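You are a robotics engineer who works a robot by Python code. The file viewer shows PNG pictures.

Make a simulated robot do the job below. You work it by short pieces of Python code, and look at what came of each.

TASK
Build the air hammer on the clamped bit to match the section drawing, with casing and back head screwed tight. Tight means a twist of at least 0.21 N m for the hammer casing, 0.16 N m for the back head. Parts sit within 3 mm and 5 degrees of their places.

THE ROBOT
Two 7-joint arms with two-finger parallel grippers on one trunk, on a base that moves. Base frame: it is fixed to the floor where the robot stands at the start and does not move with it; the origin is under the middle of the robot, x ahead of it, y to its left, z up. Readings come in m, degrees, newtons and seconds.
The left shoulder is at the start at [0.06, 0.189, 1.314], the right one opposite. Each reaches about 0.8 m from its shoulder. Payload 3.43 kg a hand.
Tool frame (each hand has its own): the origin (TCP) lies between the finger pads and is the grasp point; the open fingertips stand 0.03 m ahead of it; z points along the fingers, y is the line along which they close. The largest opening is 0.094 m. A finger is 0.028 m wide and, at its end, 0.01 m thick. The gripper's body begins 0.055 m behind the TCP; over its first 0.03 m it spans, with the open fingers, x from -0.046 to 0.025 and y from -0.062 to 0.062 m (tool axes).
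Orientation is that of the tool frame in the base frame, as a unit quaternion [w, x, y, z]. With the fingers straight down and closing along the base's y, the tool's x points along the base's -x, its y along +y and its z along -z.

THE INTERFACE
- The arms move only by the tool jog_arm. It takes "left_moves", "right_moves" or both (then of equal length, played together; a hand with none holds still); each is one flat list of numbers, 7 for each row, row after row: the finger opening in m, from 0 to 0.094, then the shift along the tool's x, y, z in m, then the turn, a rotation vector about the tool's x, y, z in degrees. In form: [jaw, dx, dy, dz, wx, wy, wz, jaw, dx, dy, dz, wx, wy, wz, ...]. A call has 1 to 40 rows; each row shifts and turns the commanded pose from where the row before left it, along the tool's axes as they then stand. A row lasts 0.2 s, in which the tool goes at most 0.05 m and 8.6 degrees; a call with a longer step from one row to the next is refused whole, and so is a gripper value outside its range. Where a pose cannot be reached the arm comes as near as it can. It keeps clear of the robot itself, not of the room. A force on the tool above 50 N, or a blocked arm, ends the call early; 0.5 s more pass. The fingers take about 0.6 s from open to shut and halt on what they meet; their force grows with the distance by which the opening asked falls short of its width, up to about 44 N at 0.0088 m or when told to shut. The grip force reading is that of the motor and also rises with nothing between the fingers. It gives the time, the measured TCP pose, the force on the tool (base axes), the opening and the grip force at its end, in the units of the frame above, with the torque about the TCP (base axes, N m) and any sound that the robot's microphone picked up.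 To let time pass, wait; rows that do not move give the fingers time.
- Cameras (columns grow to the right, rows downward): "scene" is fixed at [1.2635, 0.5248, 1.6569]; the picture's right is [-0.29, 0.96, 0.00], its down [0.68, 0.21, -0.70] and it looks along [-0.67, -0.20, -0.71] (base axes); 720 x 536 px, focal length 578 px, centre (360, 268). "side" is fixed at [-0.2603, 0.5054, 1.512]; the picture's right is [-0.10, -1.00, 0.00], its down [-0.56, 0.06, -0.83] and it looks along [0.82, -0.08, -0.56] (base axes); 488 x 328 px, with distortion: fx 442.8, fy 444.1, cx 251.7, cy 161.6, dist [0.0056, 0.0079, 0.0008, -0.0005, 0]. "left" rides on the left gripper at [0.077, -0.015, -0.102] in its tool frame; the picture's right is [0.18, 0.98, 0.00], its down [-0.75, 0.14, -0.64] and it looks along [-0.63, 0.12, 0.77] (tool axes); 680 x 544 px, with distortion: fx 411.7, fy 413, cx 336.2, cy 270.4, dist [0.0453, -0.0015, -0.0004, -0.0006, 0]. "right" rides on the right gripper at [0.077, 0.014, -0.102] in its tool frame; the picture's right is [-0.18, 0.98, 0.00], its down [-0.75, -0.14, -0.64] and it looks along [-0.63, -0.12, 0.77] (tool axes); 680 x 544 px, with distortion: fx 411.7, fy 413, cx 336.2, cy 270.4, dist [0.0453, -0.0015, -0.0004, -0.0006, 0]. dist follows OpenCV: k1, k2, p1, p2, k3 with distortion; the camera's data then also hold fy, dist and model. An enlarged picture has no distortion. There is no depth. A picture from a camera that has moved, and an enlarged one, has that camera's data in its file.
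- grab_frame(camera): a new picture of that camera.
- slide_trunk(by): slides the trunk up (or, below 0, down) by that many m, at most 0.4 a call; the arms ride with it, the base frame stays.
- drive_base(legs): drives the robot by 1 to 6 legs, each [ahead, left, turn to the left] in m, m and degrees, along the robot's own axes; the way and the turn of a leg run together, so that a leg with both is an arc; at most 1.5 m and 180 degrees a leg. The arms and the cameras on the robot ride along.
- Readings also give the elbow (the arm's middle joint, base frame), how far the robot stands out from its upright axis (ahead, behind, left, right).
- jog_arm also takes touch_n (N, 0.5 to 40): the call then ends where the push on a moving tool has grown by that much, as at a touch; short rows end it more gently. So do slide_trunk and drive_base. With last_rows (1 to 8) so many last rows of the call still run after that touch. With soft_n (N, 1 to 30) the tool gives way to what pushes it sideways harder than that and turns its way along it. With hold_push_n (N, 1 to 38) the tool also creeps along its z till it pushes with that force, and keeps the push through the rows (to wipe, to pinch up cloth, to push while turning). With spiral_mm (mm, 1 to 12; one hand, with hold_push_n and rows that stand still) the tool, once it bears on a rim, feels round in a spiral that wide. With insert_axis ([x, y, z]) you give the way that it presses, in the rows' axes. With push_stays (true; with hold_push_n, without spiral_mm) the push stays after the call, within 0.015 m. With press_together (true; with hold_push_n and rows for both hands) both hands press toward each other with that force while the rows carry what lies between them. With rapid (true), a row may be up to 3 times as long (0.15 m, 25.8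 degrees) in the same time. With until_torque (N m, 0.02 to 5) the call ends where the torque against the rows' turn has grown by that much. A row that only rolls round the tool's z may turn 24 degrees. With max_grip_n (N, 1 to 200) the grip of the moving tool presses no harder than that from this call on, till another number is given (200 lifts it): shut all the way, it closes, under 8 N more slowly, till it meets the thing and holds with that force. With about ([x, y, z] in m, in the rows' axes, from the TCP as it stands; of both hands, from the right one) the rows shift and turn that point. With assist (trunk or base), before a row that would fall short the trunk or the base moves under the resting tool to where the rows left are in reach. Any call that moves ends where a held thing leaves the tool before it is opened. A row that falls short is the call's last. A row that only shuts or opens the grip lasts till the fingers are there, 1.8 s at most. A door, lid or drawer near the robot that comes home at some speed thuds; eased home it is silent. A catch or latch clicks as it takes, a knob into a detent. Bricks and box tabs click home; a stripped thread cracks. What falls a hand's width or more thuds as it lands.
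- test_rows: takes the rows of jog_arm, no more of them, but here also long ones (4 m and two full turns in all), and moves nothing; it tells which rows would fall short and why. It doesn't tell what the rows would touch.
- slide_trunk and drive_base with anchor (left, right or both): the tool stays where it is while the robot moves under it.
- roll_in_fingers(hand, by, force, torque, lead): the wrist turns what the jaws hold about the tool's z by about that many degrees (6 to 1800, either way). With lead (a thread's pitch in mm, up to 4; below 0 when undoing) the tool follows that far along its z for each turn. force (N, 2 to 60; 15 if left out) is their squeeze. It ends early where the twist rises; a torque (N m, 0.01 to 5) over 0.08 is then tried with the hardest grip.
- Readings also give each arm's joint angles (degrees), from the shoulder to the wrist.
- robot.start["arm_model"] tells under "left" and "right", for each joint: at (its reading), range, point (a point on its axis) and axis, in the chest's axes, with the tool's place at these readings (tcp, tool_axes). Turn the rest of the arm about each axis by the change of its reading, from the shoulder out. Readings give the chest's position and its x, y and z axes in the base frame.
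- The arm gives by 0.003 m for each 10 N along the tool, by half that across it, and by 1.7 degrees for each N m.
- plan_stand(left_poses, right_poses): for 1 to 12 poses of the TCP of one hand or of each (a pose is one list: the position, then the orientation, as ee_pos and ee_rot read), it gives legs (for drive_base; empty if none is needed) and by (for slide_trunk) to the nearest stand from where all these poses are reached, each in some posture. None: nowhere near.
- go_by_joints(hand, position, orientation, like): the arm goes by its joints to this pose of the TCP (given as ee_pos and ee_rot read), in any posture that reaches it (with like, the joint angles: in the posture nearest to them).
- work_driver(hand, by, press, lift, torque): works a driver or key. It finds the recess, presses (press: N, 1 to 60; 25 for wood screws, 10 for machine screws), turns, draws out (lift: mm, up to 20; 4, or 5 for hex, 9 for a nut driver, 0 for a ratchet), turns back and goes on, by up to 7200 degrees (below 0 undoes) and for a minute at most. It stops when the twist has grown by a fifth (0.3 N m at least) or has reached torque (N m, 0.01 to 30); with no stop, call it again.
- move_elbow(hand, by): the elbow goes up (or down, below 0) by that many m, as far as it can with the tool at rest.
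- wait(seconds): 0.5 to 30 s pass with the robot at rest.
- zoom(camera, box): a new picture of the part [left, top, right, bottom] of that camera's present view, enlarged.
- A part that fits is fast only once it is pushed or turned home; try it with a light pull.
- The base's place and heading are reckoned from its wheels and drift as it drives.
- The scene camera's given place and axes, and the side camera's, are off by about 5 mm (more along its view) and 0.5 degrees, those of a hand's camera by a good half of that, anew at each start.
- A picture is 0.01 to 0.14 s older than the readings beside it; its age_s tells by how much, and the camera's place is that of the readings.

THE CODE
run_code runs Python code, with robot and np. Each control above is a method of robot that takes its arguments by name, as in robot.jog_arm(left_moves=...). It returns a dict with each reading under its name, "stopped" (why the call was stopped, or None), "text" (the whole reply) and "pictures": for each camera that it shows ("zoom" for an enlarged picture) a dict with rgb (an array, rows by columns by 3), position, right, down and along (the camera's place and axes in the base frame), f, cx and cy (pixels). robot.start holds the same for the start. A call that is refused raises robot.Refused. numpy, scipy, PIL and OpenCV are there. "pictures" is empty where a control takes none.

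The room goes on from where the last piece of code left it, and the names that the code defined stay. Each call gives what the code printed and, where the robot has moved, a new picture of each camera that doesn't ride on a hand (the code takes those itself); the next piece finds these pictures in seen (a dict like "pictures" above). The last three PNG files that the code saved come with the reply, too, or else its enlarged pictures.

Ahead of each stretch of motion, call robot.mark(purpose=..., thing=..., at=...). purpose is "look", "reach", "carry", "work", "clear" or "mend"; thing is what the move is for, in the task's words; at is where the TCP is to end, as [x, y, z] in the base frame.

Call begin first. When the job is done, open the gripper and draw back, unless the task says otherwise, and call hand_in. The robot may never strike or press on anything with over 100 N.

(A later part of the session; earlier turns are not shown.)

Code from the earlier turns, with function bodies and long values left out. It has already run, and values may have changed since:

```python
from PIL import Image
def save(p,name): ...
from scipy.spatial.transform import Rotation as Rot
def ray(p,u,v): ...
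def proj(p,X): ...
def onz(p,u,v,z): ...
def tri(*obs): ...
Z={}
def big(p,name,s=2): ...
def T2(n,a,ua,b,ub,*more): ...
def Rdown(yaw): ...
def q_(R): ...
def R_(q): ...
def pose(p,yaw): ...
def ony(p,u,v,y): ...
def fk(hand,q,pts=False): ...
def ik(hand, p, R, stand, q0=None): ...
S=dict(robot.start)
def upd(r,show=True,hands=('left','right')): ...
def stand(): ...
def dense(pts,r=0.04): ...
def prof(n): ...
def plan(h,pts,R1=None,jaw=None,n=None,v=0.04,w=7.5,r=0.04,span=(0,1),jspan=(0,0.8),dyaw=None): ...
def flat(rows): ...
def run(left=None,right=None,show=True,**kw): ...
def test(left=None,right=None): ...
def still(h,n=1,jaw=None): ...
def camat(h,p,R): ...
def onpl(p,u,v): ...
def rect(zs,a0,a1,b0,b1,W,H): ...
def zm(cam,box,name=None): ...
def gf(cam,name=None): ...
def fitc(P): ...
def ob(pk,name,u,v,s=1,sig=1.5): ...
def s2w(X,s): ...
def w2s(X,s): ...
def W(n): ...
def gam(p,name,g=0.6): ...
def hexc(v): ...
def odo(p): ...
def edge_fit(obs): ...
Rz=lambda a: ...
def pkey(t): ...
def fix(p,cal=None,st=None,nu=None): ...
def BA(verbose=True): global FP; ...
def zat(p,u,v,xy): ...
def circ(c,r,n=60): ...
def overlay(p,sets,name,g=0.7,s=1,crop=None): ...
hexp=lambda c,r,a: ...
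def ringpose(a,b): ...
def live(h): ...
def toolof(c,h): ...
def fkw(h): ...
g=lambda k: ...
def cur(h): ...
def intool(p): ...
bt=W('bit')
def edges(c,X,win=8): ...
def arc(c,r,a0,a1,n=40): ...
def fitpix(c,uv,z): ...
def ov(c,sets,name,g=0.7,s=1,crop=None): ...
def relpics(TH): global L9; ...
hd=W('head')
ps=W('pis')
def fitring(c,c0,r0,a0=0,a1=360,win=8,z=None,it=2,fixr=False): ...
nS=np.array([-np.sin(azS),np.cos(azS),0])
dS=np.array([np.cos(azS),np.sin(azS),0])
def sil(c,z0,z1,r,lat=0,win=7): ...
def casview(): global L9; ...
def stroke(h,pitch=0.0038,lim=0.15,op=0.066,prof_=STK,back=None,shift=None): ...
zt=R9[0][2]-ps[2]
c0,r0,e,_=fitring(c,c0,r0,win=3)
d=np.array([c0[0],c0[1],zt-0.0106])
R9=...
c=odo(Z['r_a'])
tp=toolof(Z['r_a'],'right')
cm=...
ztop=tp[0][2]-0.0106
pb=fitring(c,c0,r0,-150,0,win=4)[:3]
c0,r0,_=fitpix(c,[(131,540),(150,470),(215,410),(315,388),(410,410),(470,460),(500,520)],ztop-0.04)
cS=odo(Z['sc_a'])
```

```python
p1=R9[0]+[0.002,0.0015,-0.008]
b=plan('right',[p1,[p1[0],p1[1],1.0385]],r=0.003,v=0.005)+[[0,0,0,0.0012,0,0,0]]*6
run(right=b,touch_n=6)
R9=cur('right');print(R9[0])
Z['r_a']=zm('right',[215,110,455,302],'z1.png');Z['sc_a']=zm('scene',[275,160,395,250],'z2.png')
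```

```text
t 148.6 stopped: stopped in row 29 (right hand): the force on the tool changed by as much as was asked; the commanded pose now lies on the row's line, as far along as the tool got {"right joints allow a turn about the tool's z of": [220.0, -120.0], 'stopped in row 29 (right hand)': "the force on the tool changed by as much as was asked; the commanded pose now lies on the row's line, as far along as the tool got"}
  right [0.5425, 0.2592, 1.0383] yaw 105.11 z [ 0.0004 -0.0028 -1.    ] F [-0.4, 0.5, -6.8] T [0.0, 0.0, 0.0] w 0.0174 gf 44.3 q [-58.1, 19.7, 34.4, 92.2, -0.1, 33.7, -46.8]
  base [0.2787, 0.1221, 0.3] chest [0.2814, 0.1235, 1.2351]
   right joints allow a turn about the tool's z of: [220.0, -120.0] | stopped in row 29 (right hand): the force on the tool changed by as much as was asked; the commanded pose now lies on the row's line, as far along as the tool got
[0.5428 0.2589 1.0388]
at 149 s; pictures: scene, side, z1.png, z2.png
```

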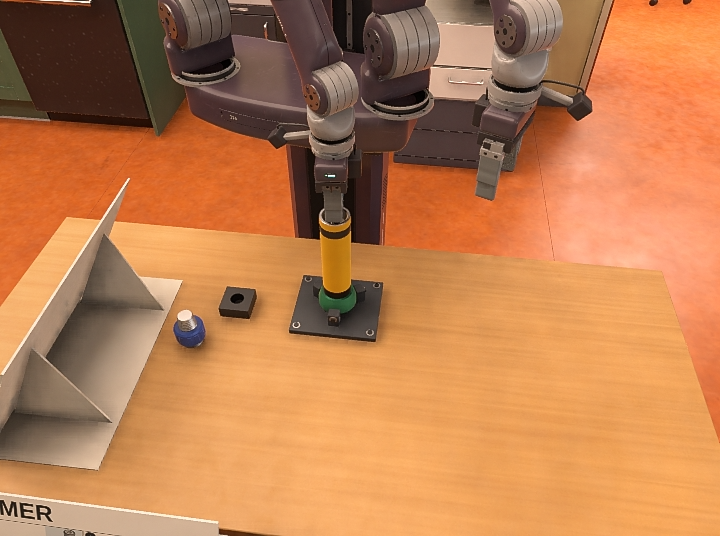

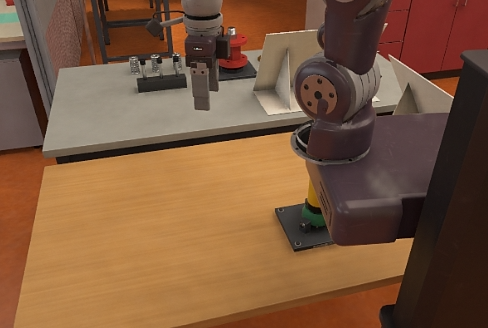

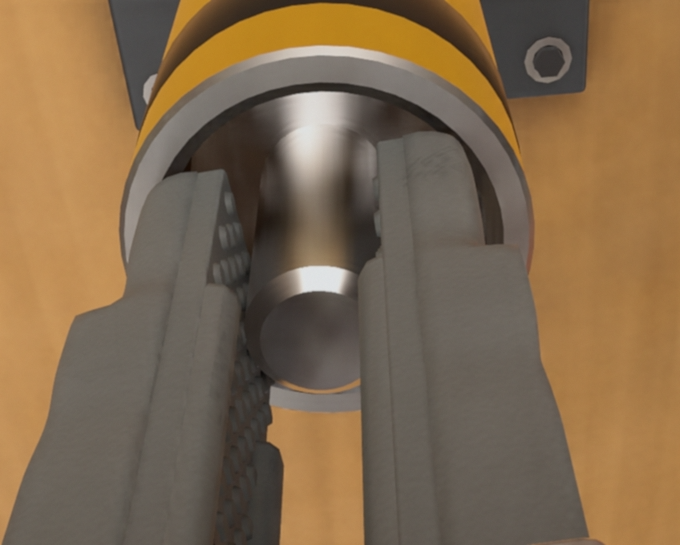

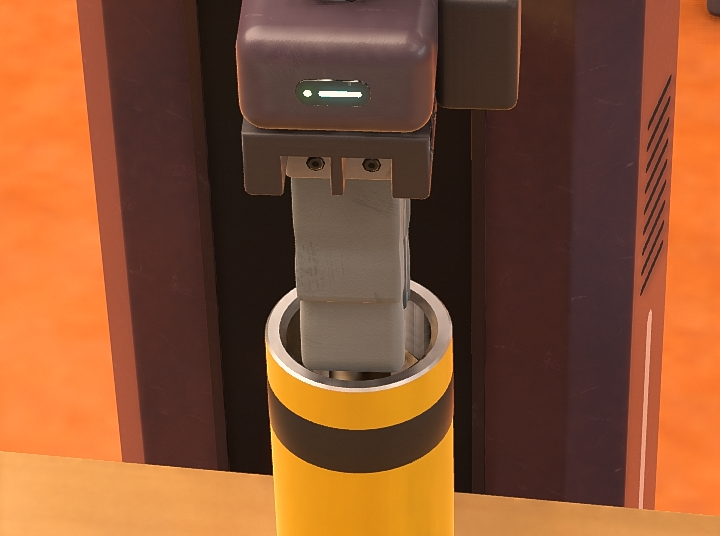

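```python
robot.mark(purpose='clear',thing='piston',at=[R9[0][0],R9[0][1],1.07])
run(right=[[0.0165,0,0,-0.0004,0,0,0],[0.0197,0,0,-0.0008,0,0,0],[0.028,0,0,-0.002,0,0,0]])
Z['r_a']=zm('right',[215,110,455,302],'z1.png')
p0=cur('right')[0];p=np.array([hd[0],hd[1],0.814])
b=plan('right',[[p0[0],p0[1],1.085],[0.63,0.16,1.05],p+[-0.002,0.008,0.10],p+[0,0,0.055],p],Rdown(178),jaw=0.078,r=0.035,span=(0.05,0.65),jspan=(0.05,0.7))
print(len(b));t=test(right=b)
if 'every row' in t['text']:
    robot.mark(purpose='reach',thing='back head',at=[hd[0],hd[1],0.809])
    run(right=b)
    R9=cur('right');print(R9[0])
    Z['r_h']=zm('right',[200,120,480,345]);ov(odo(Z['r_h']),[circ(hd,0.013),circ(hd-[0,0,0.028],0.024),circ(hd-[0,0,0.059],0.027)],'z2.png',s=1.5,g=0.8)
    Z['sc_a']=zm('scene',[275,180,395,270]);Z['sc_h']=zm('scene',[125,275,245,365])
    Image.fromarray(np.hstack([Z['sc_h']['rgb'],Z['sc_a']['rgb']])).save('z3.png')
```

```text
t 150.2 stopped: None {"right joints allow a turn about the tool's z of": [220.0, -120.0]}
  right [0.5405, 0.2596, 1.0415] yaw 105.11 z [ 0.0004 -0.0028 -1.    ] F [-0.5, 0.6, -0.8] T [0.0, -0.04, 0.03] w 0.028 gf 0.1 q [-58.2, 19.2, 34.2, 92.5, -0.2, 34.1, -46.6]
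  base [0.2787, 0.1221, 0.3] chest [0.2811, 0.1233, 1.2352]
   right joints allow a turn about the tool's z of: [220.0, -120.0]
19
test: every row is in reach
t 154.5 stopped: None {"right joints allow a turn about the tool's z of": [340.0, 0.0]}
  right [0.7005, 0.0194, 0.8116] yaw 178.05 z [ 0.0001  0.004  -1.    ] F [-0.6, 0.2, 0.3] T [0.02, -0.03, 0.0] w 0.078 gf 0.0 q [-12.9, 53.7, 42.7, 72.3, 1.8, 11.1, -166.9]
  base [0.2787, 0.1221, 0.3] chest [0.2812, 0.1248, 1.2334]
   right joints allow a turn about the tool's z of: [340.0, 0.0]
[0.7008 0.0192 0.8121]
at 154 s; pictures: scene, side, z1.png, z2.png, z3.png
```

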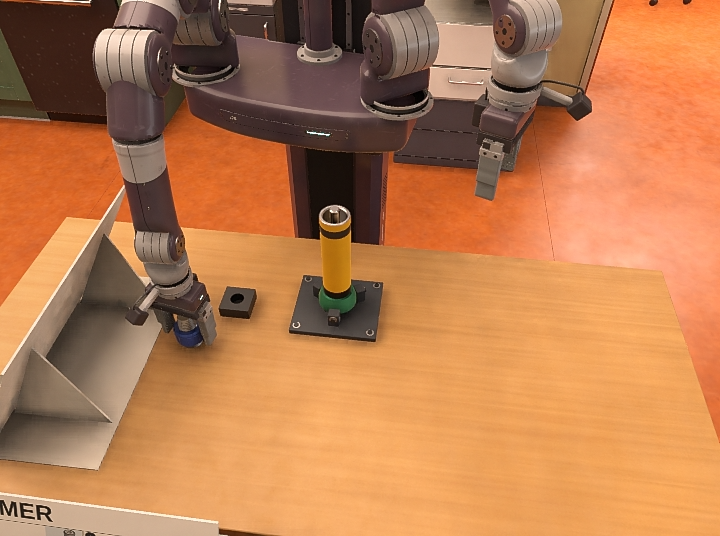

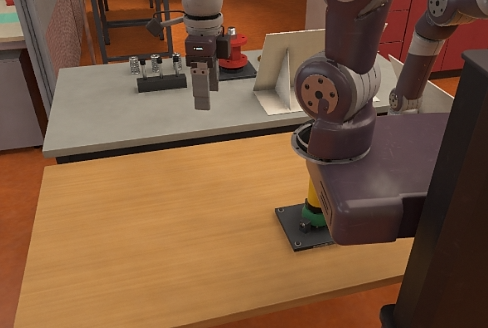

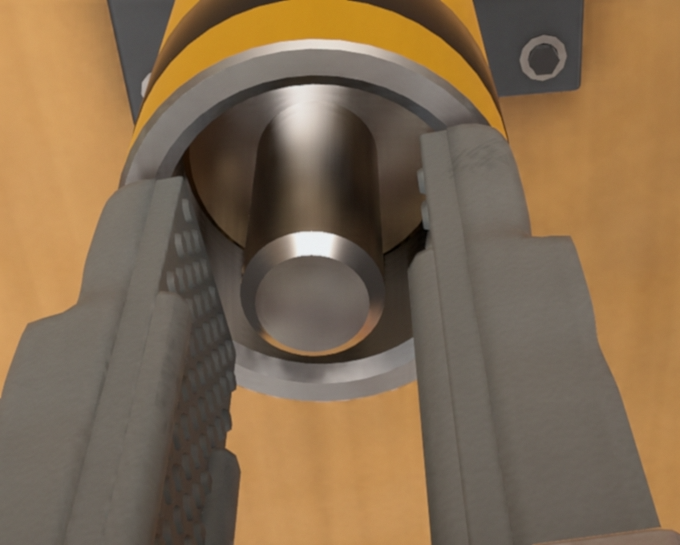

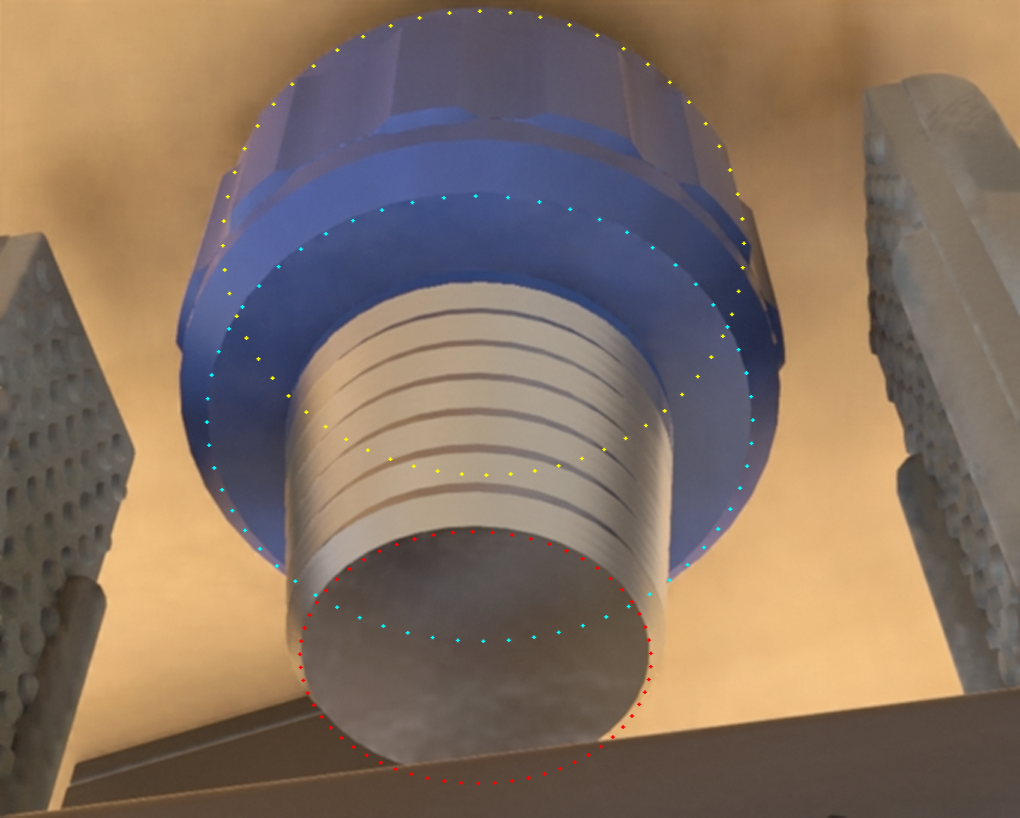

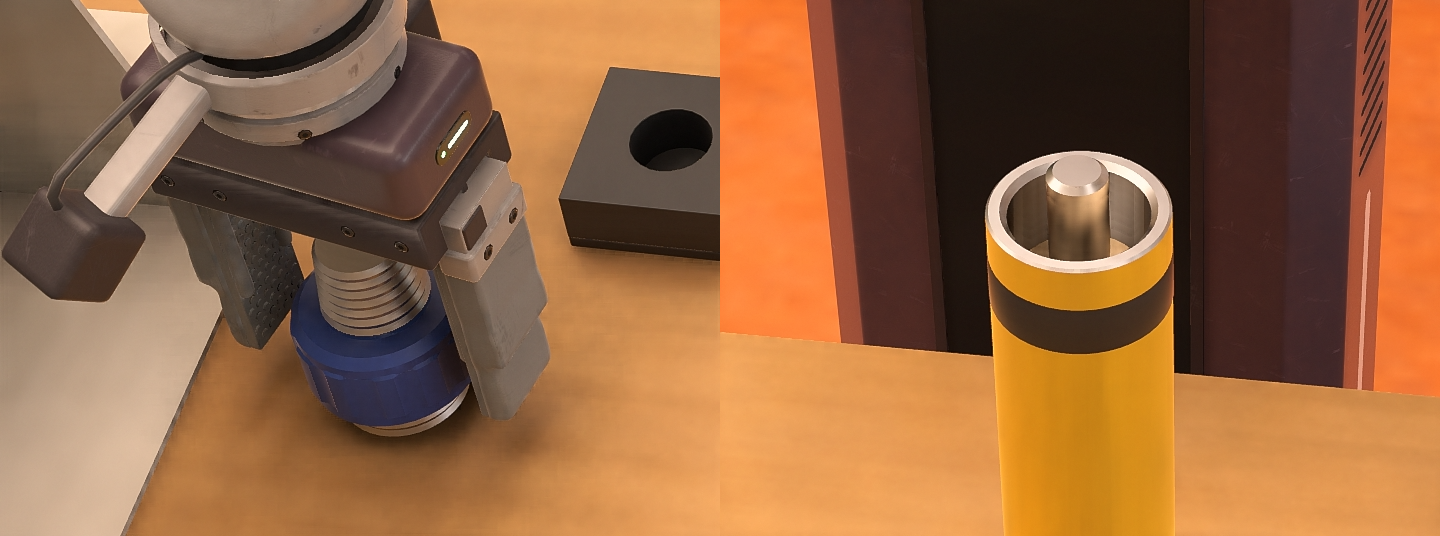

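```python
c=intool(Z['r_h']);zt=R9[0][2]-hd[2]
c0,r0,_=fitpix(c,np.array([(301,650),(650,650),(475,526),(350,560),(600,562),(350,738),(620,722)])/1.5,zt);print(c0,r0);c0,r0,e,_=fitring(c,c0,r0,-120,120,win=3);print(c0,r0,e)
d=np.array([c0[0],c0[1],0.0015]);print(d)
if np.linalg.norm(d[:2])<0.004:
    run(right=[[0.068,*map(float,d*0.6),0,0,0],[0.061,*map(float,d*0.4),0,0,0]]+still('right',2,0.0))
    RG=cur('right');Z['r_h2']=zm('right',[200,120,480,345],'z1.png')
    zt=RG[0][2]-hd[2];print(RG[0],fitring(intool(Z['r_h2']),[0,0,zt],r0,-110,110,win=8)[:3])
    p=np.array([0.5413,0.2594,1.08])
    b=plan('right',[RG[0]+[-0.002,0.004,0.05],[0.655,0.10,1.0],[0.57,0.21,1.10],p+[0,0,0.018],p],Rdown(223),r=0.04,v=0.032,span=(0.25,0.97))
    print(len(b));t=test(right=b)
```

```text
[-0.0006  0.0012 -0.023 ] 0.01283
[-0.0006  0.0011 -0.023 ] 0.01275 1e-05
[-0.0006  0.0011  0.0015]
t 155.8 stopped: None {'left_mean force': [0.18, 0.4, -0.29], 'right_mean force': [2.58, -0.29, 0.1], "right joints allow a turn about the tool's z of": [340.0, 0.0]}
  right [0.6998, 0.0172, 0.8102] yaw 178.05 z [-0.002  0.002 -1.   ] F [2.8, 0.5, -0.2] T [0.02, 0.01, 0.01] w 0.0531 gf 43.6 q [-12.8, 54.0, 42.6, 72.2, 1.0, 11.1, -166.2]
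  base [0.2787, 0.1221, 0.3] chest [0.2817, 0.1247, 1.2334]
   left_mean force: [0.18, 0.4, -0.29] | right_mean force: [2.58, -0.29, 0.1] | right joints allow a turn about the tool's z of: [340.0, 0.0]
[0.7001 0.0179 0.8108] (array([-0.001 ,  0.0001, -0.0242]), 0.01279, 2e-05)
16
test: every row is in reach
at 156 s; pictures: scene, side, z1.png
```

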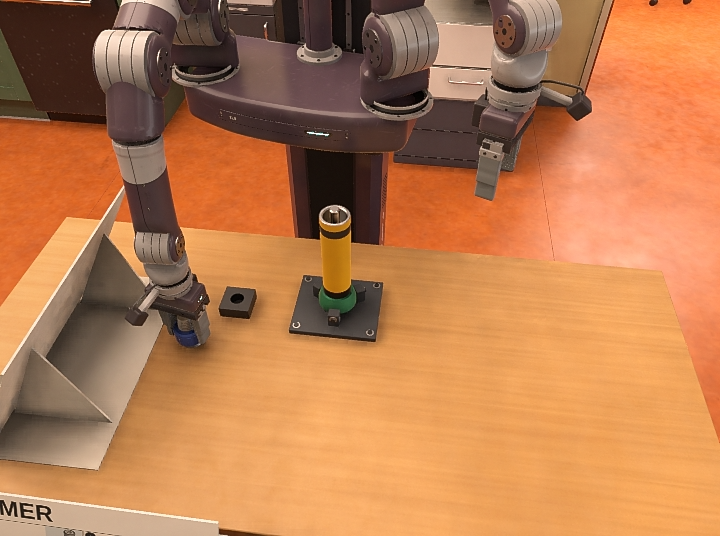

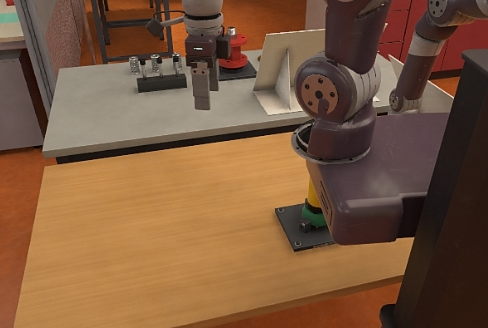

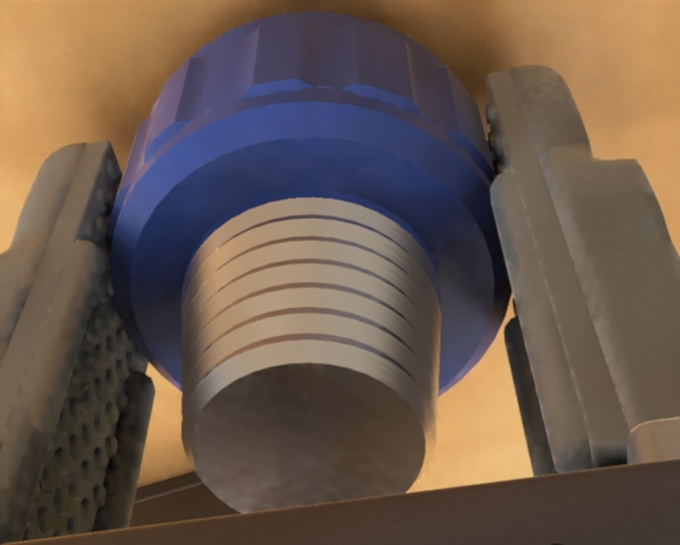

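```python
robot.mark(purpose='carry',thing='back head',at=[bt[0],bt[1],1.053])
run(right=b)
R9=cur('right');print(R9[0])
Z['r_h3']=zm('right',[200,120,480,345]);print(fitring(intool(Z['r_h3']),[-0.001,0,zt],0.0128,-110,110,win=8)[:3])
Z['r_a']=zm('right',[240,50,430,202],'z1.png');Z['sc_a']=zm('scene',[275,150,395,240],'z2.png')
```

```text
t 159.6 stopped: None {"right joints allow a turn about the tool's z of": [330.0, 0.0]}
  right [0.5411, 0.2585, 1.0818] yaw -136.93 z [ 0.0052 -0.0023 -1.    ] F [0.5, 2.0, -8.2] T [0.06, -0.02, 0.0] w 0.0531 gf 44.1 q [-58.2, 15.2, 31.3, 93.9, -0.3, 39.5, -164.5]
  base [0.2787, 0.1221, 0.3] chest [0.2793, 0.1243, 1.2339]
   right joints allow a turn about the tool's z of: [330.0, 0.0]
[0.5413 0.2585 1.0813]
(array([-0.001 ,  0.0001, -0.0242]), 0.01282, 1e-05)
at 160 s; pictures: scene, side, z1.png, z2.png
```

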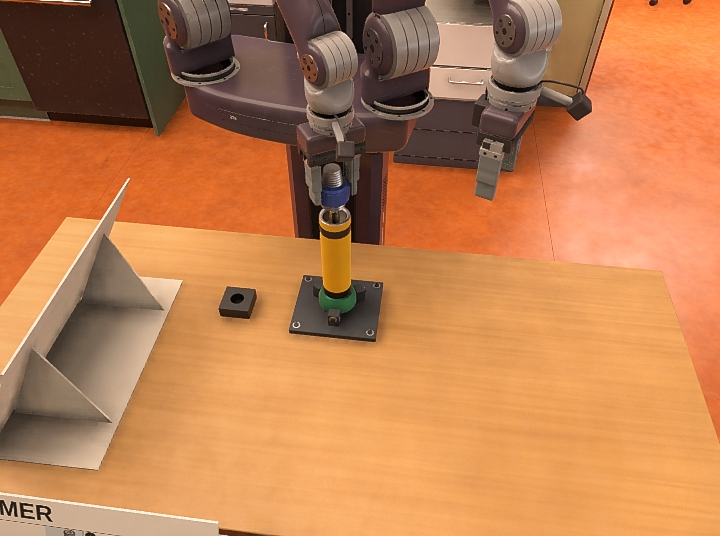

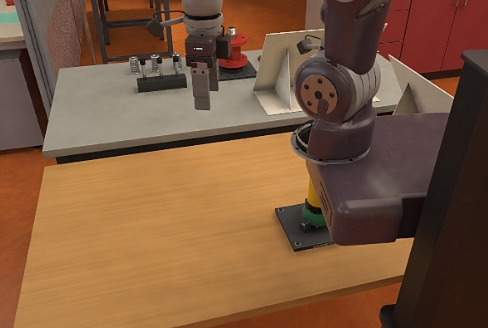

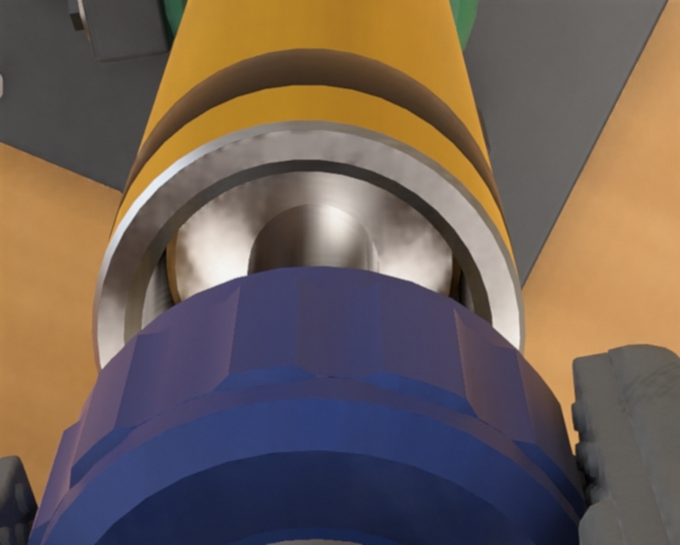

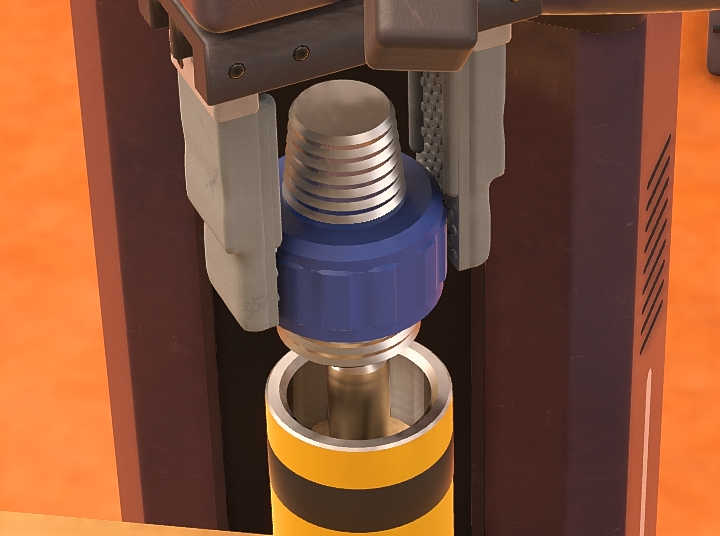

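```python
c=odo(Z['r_a']);tp=toolof(Z['r_a'],'right');print(tp[0],tp[1].apply([0,0,1]))
for z in [1.0055,1.007,1.0085]:
    c0,r0,_=fitpix(c,[(124,320),(145,248),(210,183),(310,159),(400,181),(465,242),(492,318)],z);cm=fitring(c,c0,r0,-45,110,win=4)[:3];print('casing',cm)
c0,r0,_=fitpix(c,[(103,368),(170,309),(240,277),(320,266),(400,278),(470,311),(520,352)],tp[0][2]-0.0348);hb=fitring(c,c0,r0,-25,90,win=4)[:3];print('head low',hb)
ht=fitring(odo(Z['r_h3']),tp[0]+tp[1].apply([-0.001,0,zt]),0.0128,-70,140,win=6)[:3];print('head top',ht)
cS=odo(Z['sc_a'])
c0,r0,_=fitpix(cS,[(293,110),(391,110),(342,80),(342,141)],ht[0][2]);a1=fitring(cS,c0,r0,win=3)[:3];print('scene head top',a1)
for z in [1.0055,1.007,1.0085]:
    c0,r0,_=fitpix(cS,[(279,388),(439,388),(359,441),(300,424),(418,424)],z);print('scene casing',fitring(cS,c0,r0,-90,130,win=3)[:3])
```

```text
[0.5416 0.2585 1.0807] [ 0.0053 -0.0017 -1.    ]
casing (array([0.5407, 0.2594, 1.0055]), 0.02317, 1e-05)
casing (array([0.5413, 0.2597, 1.007 ]), 0.02297, 1e-05)
casing (array([0.5418, 0.2601, 1.0085]), 0.02279, 1e-05)
head low (array([0.5407, 0.2574, 1.0459]), 0.02696, 4e-05)
head top (array([0.5408, 0.2578, 1.105 ]), 0.01281, 1e-05)
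scene head top (array([0.5404, 0.2569, 1.105 ]), 0.01296, 7e-05)
scene casing (array([0.5385, 0.2583, 1.0055]), 0.02301, 4e-05)
scene casing (array([0.5402, 0.2589, 1.007 ]), 0.02295, 4e-05)
scene casing (array([0.5418, 0.2595, 1.0085]), 0.02289, 4e-05)
at 160 s; pictures: none, as the robot has not moved
```

```python
p1=R9[0]+[0.0003,0.0021,-0.006]
b=plan('right',[p1,[p1[0],p1[1],1.058]],Rdown(223)*Rot.from_rotvec(0.4*(Rdown(223).inv()*R9[1]).as_rotvec()),r=0.003,v=0.005,span=(0,0.3))+[[0,0,0,0.002,0,0,0]]*8
run(right=b,touch_n=6)
def headview():
    global R9
    R9=cur('right');print(R9[0])
    Z['r_h3']=zm('right',[200,90,510,340],'z1.png');print(fitring(intool(Z['r_h3']),[-0.001,0,zt],0.0128,-110,110,win=8)[:3])
    Z['sc_a']=zm('scene',[275,165,395,255])
    ov(odo(Z['sc_a']),[np.array([[bt[0],bt[1],z] for z in np.arange(1.007,1.03,0.002)])+dS*0.027],'z2.png',g=0.7,s=3,crop=[220,80,500,400])
headview()
```

```text
t 162.2 stopped: stopped in row 11 (right hand): the force on the tool changed by as much as was asked; the commanded pose now lies on the row's line, as far along as the tool got {"right joints allow a turn about the tool's z of": [330.0, 0.0], 'stopped in row 11 (right hand)': "the force on the tool changed by as much as was asked; the commanded pose now lies on the row's line, as far along as the tool got"}
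  right [0.5429, 0.2617, 1.0552] yaw -137.04 z [-0.0007  0.0019 -1.    ] F [2.2, 0.1, -7.1] T [0.01, -0.02, 0.02] w 0.0531 gf 44.1 q [-58.1, 18.0, 32.9, 93.0, 0.2, 35.9, -165.0]
  base [0.2787, 0.1221, 0.3] chest [0.2797, 0.1247, 1.2339]
   right joints allow a turn about the tool's z of: [330.0, 0.0] | stopped in row 11 (right hand): the force on the tool changed by as much as was asked; the commanded pose now lies on the row's line, as far along as the tool got
[0.5433 0.2612 1.0552]
(array([-0.0008,  0.0001, -0.0242]), 0.01281, 1e-05)
at 162 s; pictures: scene, side, z1.png, z2.png
```

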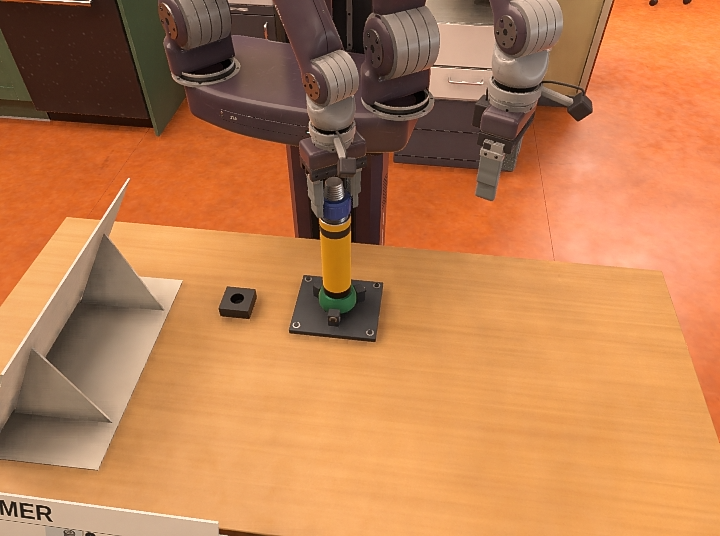

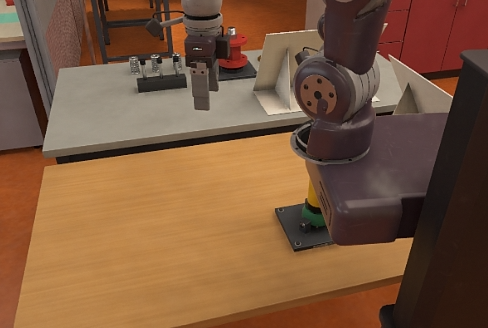

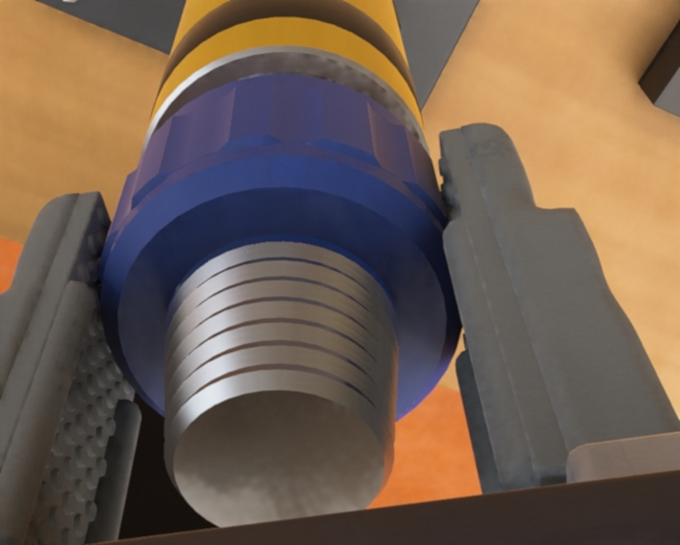

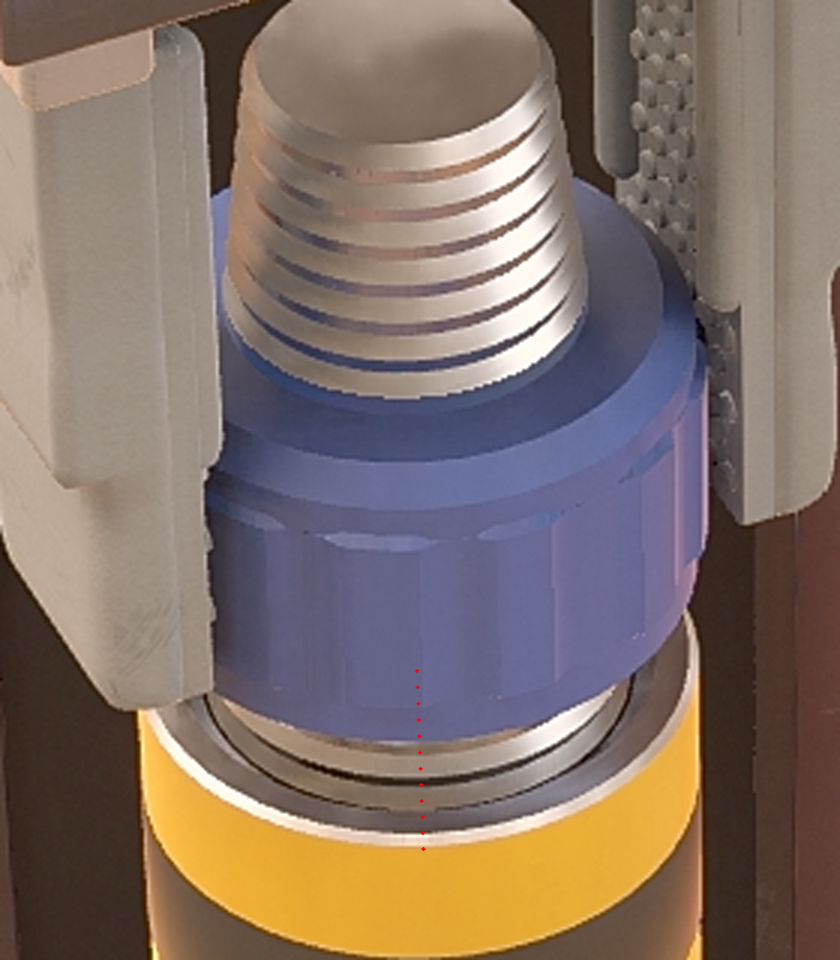

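```python
robot.mark(purpose='work',thing='back head',at=[bt[0],bt[1],1.043])
rows=[[0,0,0,0.0008,0,0,0]]*2
ec=np.array([-0.0008,0,0])
for w in [6,12,18]+[21]*13+[13,6]:
    d=ec-Rz(w).apply(ec);rows=rows+[[0,float(d[0]),float(d[1]),0,0,0,w]]
t=test(right=rows)
if 'every row' in t['text']:
    run(right=rows,hold_push_n=7,until_torque=0.14)
    headview()
```

```text
test: every row is in reach
t 166.7 stopped: None {"right joints allow a turn about the tool's z of": [0.0, -330.0]}
  right [0.5413, 0.2623, 1.0512] yaw -105.44 z [ 0.  0. -1.] F [3.3, -2.0, -1.0] T [0.05, -0.04, 0.01] w 0.0531 gf 43.6 q [-58.4, 19.0, 32.3, 93.2, -0.1, 35.4, 163.9]
  base [0.2787, 0.1221, 0.3] chest [0.2796, 0.1243, 1.234]
   right joints allow a turn about the tool's z of: [0.0, -330.0]
[0.541  0.262  1.0514]
(array([-0.0007,  0.0002, -0.0242]), 0.01282, 2e-05)
at 167 s; pictures: scene, side, z1.png, z2.png
```

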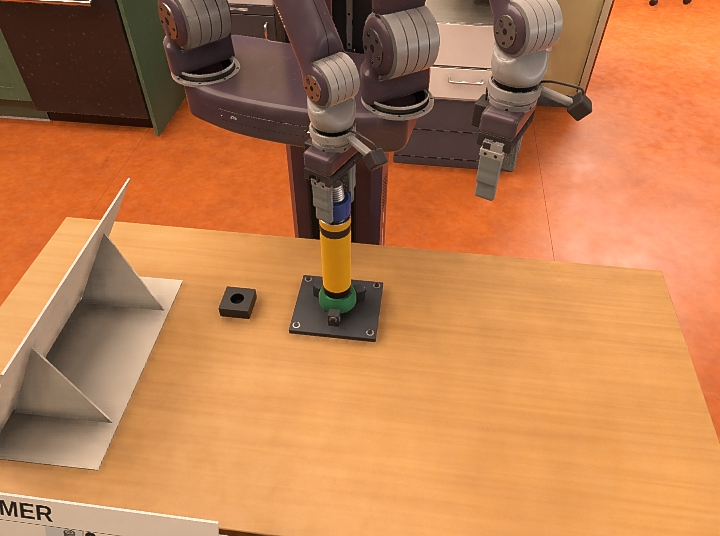

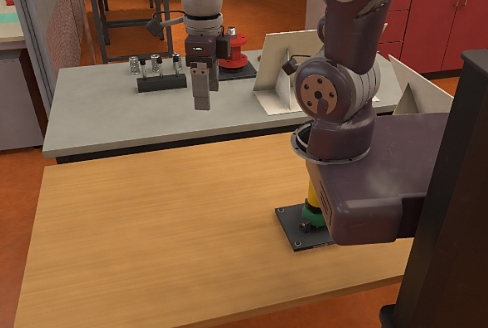

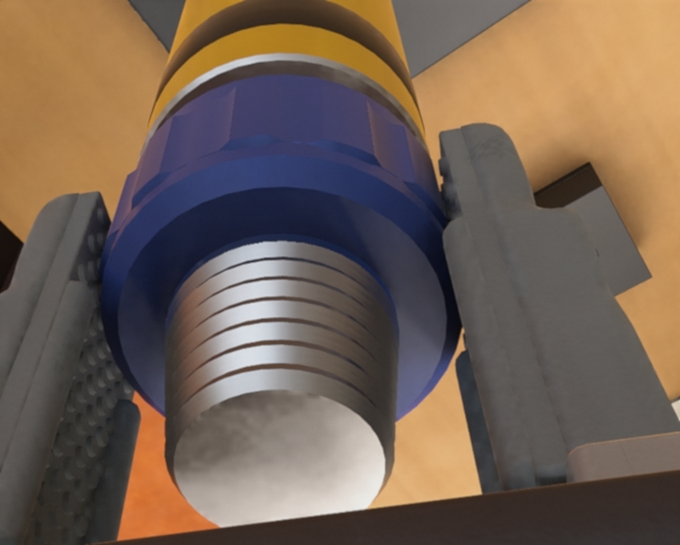

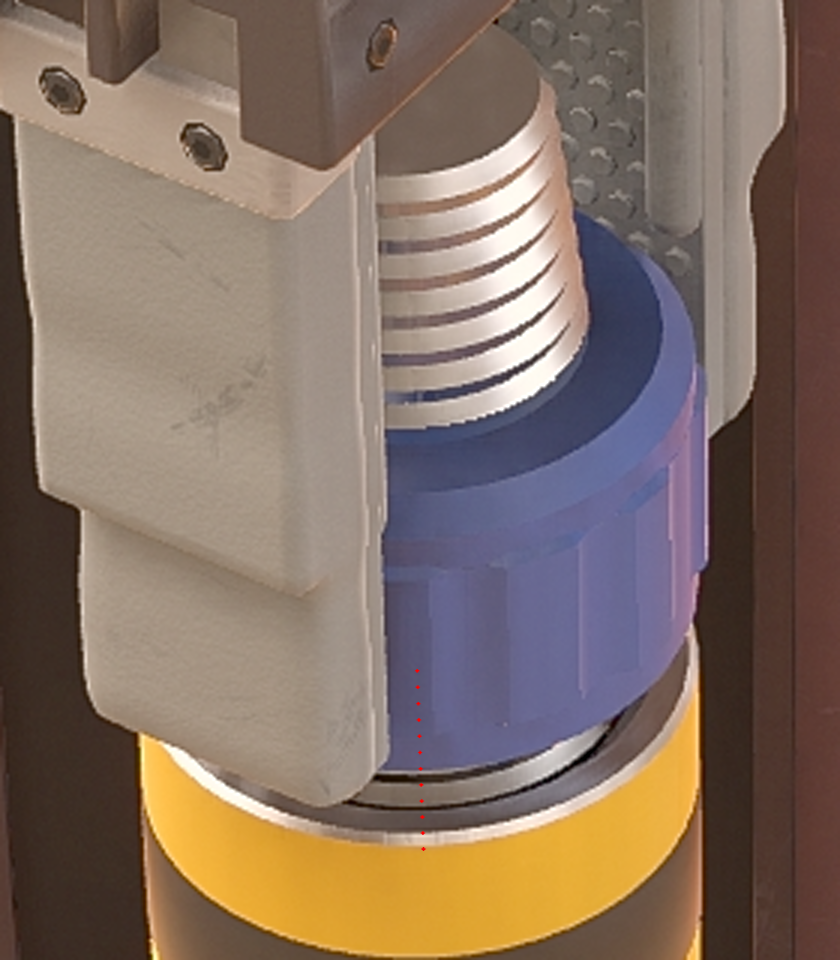

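```python
t=test(right=[[0.066,0,0,0.011,0,0,0]]+[[0.066,0,0,0,0,0,-20.5]]*16)
SK=[8,16]+[23.3]*12+[16,8]
if 'every row' in t['text']:
    stroke('right',pitch=0.004,lim=0.14,prof_=SK,back=SK,shift=[0.0003,-0.0011,0.0018])
    headview()
```

```text
test: every row is in reach
regrip None [0.5408, 0.2599, 1.0503] [2.6, -2.6, -0.6] [0.02, -0.04, -0.03] 0.0535 44.3 -164.6
t 175.7 stopped: None {"right joints allow a turn about the tool's z of": [0.0, -330.0]}
  right [0.5404, 0.2595, 1.0476] yaw -105.11 z [-0.0048 -0.0036 -1.    ] F [1.4, -2.3, 3.4] T [0.04, -0.08, 0.02] w 0.0535 gf 44.2 q [-58.2, 19.9, 31.8, 93.6, 0.2, 34.9, 163.4]
  base [0.2787, 0.1221, 0.3] chest [0.2811, 0.1231, 1.2353]
   right joints allow a turn about the tool's z of: [0.0, -330.0]
[0.5411 0.2596 1.0475]
(array([ 0.0009,  0.0001, -0.0242]), 0.01287, 2e-05)
at 176 s; pictures: scene, side, z1.png, z2.png
```

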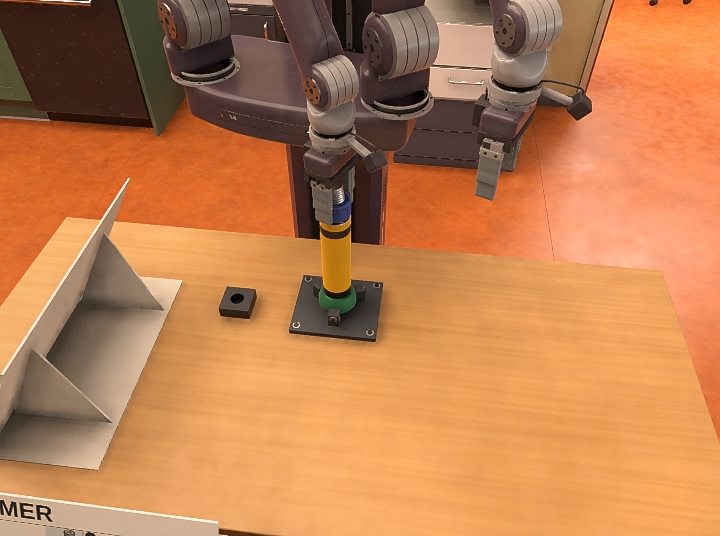

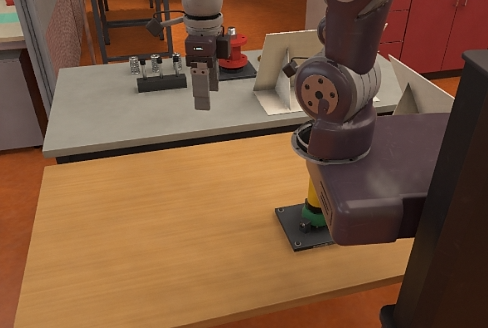

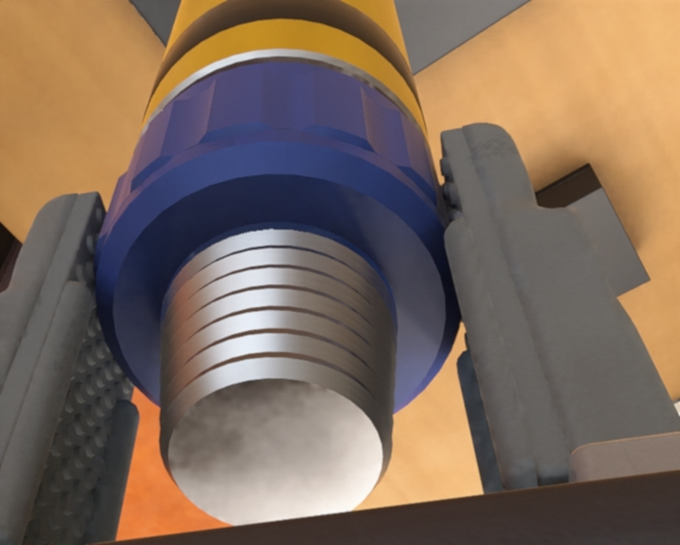

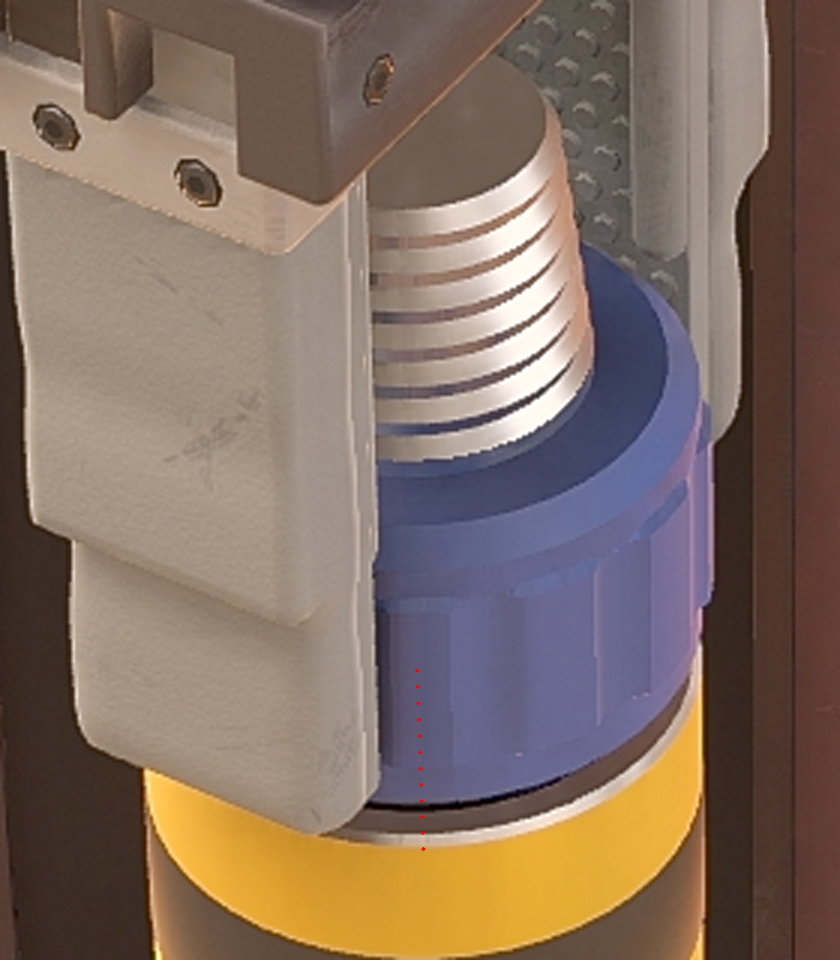

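```python
stroke('right',pitch=0.004,lim=0.14,prof_=[8,16]+[23]*11+[18,13,9,5],back=SK,shift=[0.0004,0.0004,0.001])
headview()
```

```text
regrip None [0.5405, 0.2599, 1.0475] [1.4, -2.7, -0.5] [0.05, -0.02, 0.02] 0.0534 43.9 -164.3
t 184.4 stopped: None {"right joints allow a turn about the tool's z of": [10.0, -330.0]}
  right [0.5407, 0.2604, 1.0437] yaw -99.82 z [-0.0002 -0.0028 -1.    ] F [3.2, -3.3, 1.9] T [0.01, -0.06, 0.02] w 0.0534 gf 44.2 q [-58.4, 20.3, 31.8, 93.8, -0.2, 34.1, 158.3]
  base [0.2787, 0.1221, 0.3] chest [0.2814, 0.1232, 1.2353]
   right joints allow a turn about the tool's z of: [10.0, -330.0]
[0.5413 0.2603 1.0441]
(array([ 0.0004,  0.0001, -0.0242]), 0.01291, 2e-05)
at 184 s; pictures: scene, side, z1.png, z2.png
```

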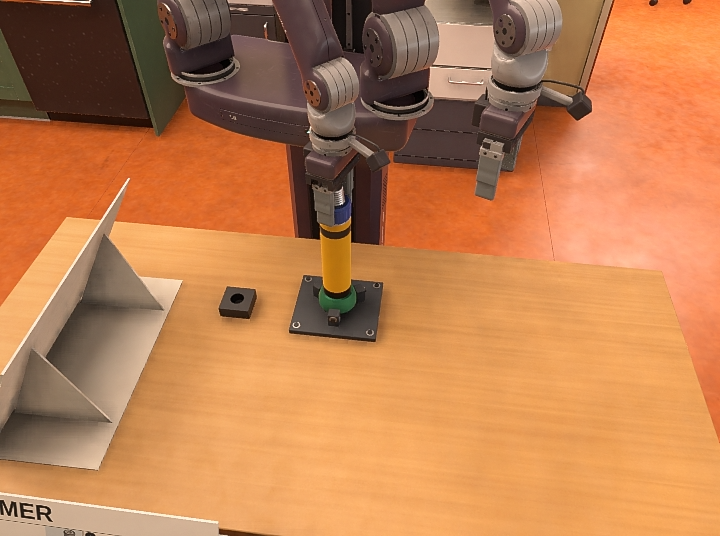

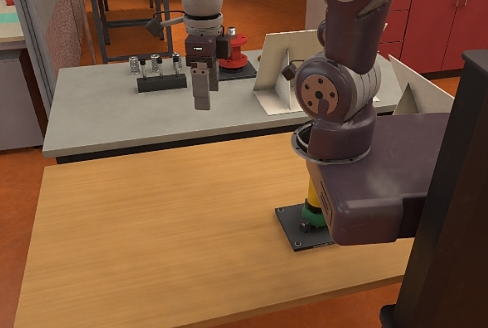

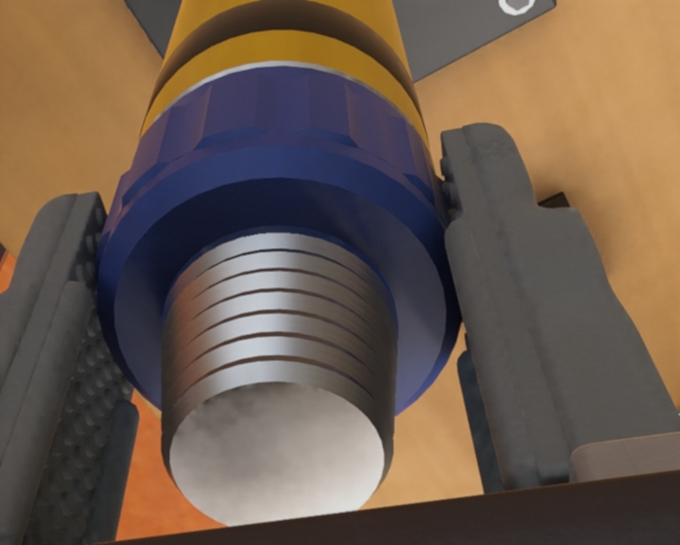

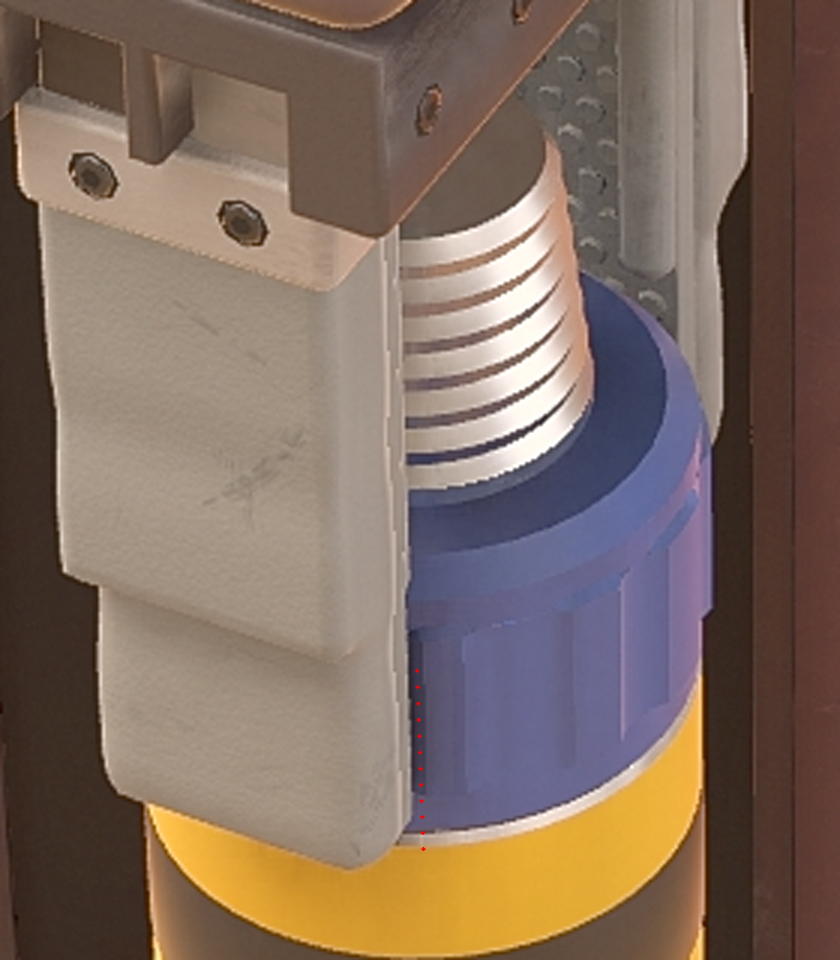

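```python
ok=stroke('right',pitch=0.004,lim=0.2,back=[8,16]+[23]*5+[16,8],prof_=[6,11,11,9,7,5]+[4]*27,shift=[0.0004,-0.0003,0.0008])
if S['stopped'] and 'torque' in S['stopped']:
    run(right=[[0,0,0,0,0,0,1.0]]*3,until_torque=0.7)
headview()
```

```text
regrip None [0.5415, 0.2602, 1.0441] [1.0, 0.7, -0.5] [0.03, 0.06, -0.03] 0.0545 44.2 -6.1
t 192.2 stopped: stopped in row 16 (right hand): the torque grew by the amount asked; the commanded pose is now the measured one {"right joints allow a turn about the tool's z of": [90.0, -250.0], 'stopped in row 16 (right hand)': 'the torque grew by the amount asked; the commanded pose is now the measured one'}
  right [0.5411, 0.2596, 1.0433] yaw -23.32 z [ 0.0028  0.0035 -1.    ] F [1.5, -0.5, -0.7] T [0.08, -0.05, -0.17] w 0.0545 gf 43.8 q [-58.1, 20.0, 32.0, 94.1, -0.1, 33.6, 81.7]
  base [0.2787, 0.1221, 0.3] chest [0.2805, 0.1244, 1.2345]
   right joints allow a turn about the tool's z of: [90.0, -250.0] | stopped in row 16 (right hand): the torque grew by the amount asked; the commanded pose is now the measured one
t 193.1 stopped: None {"right joints allow a turn about the tool's z of": [80.0, -250.0]}
  right [0.5411, 0.2596, 1.0433] yaw -25.41 z [ 0.0024  0.0015 -1.    ] F [0.3, -1.4, 0.3] T [0.01, -0.03, 0.27] w 0.0545 gf 44.1 q [-58.2, 20.0, 32.0, 94.0, -0.1, 33.7, 83.8]
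  base [0.2787, 0.1221, 0.3] chest [0.2792, 0.124, 1.2344]
   right joints allow a turn about the tool's z of: [80.0, -250.0]
[0.5413 0.2598 1.0443]
(array([-0.0008,  0.0003, -0.0242]), 0.01257, 0.0002)
at 193 s; pictures: scene, side, z1.png, z2.png
```

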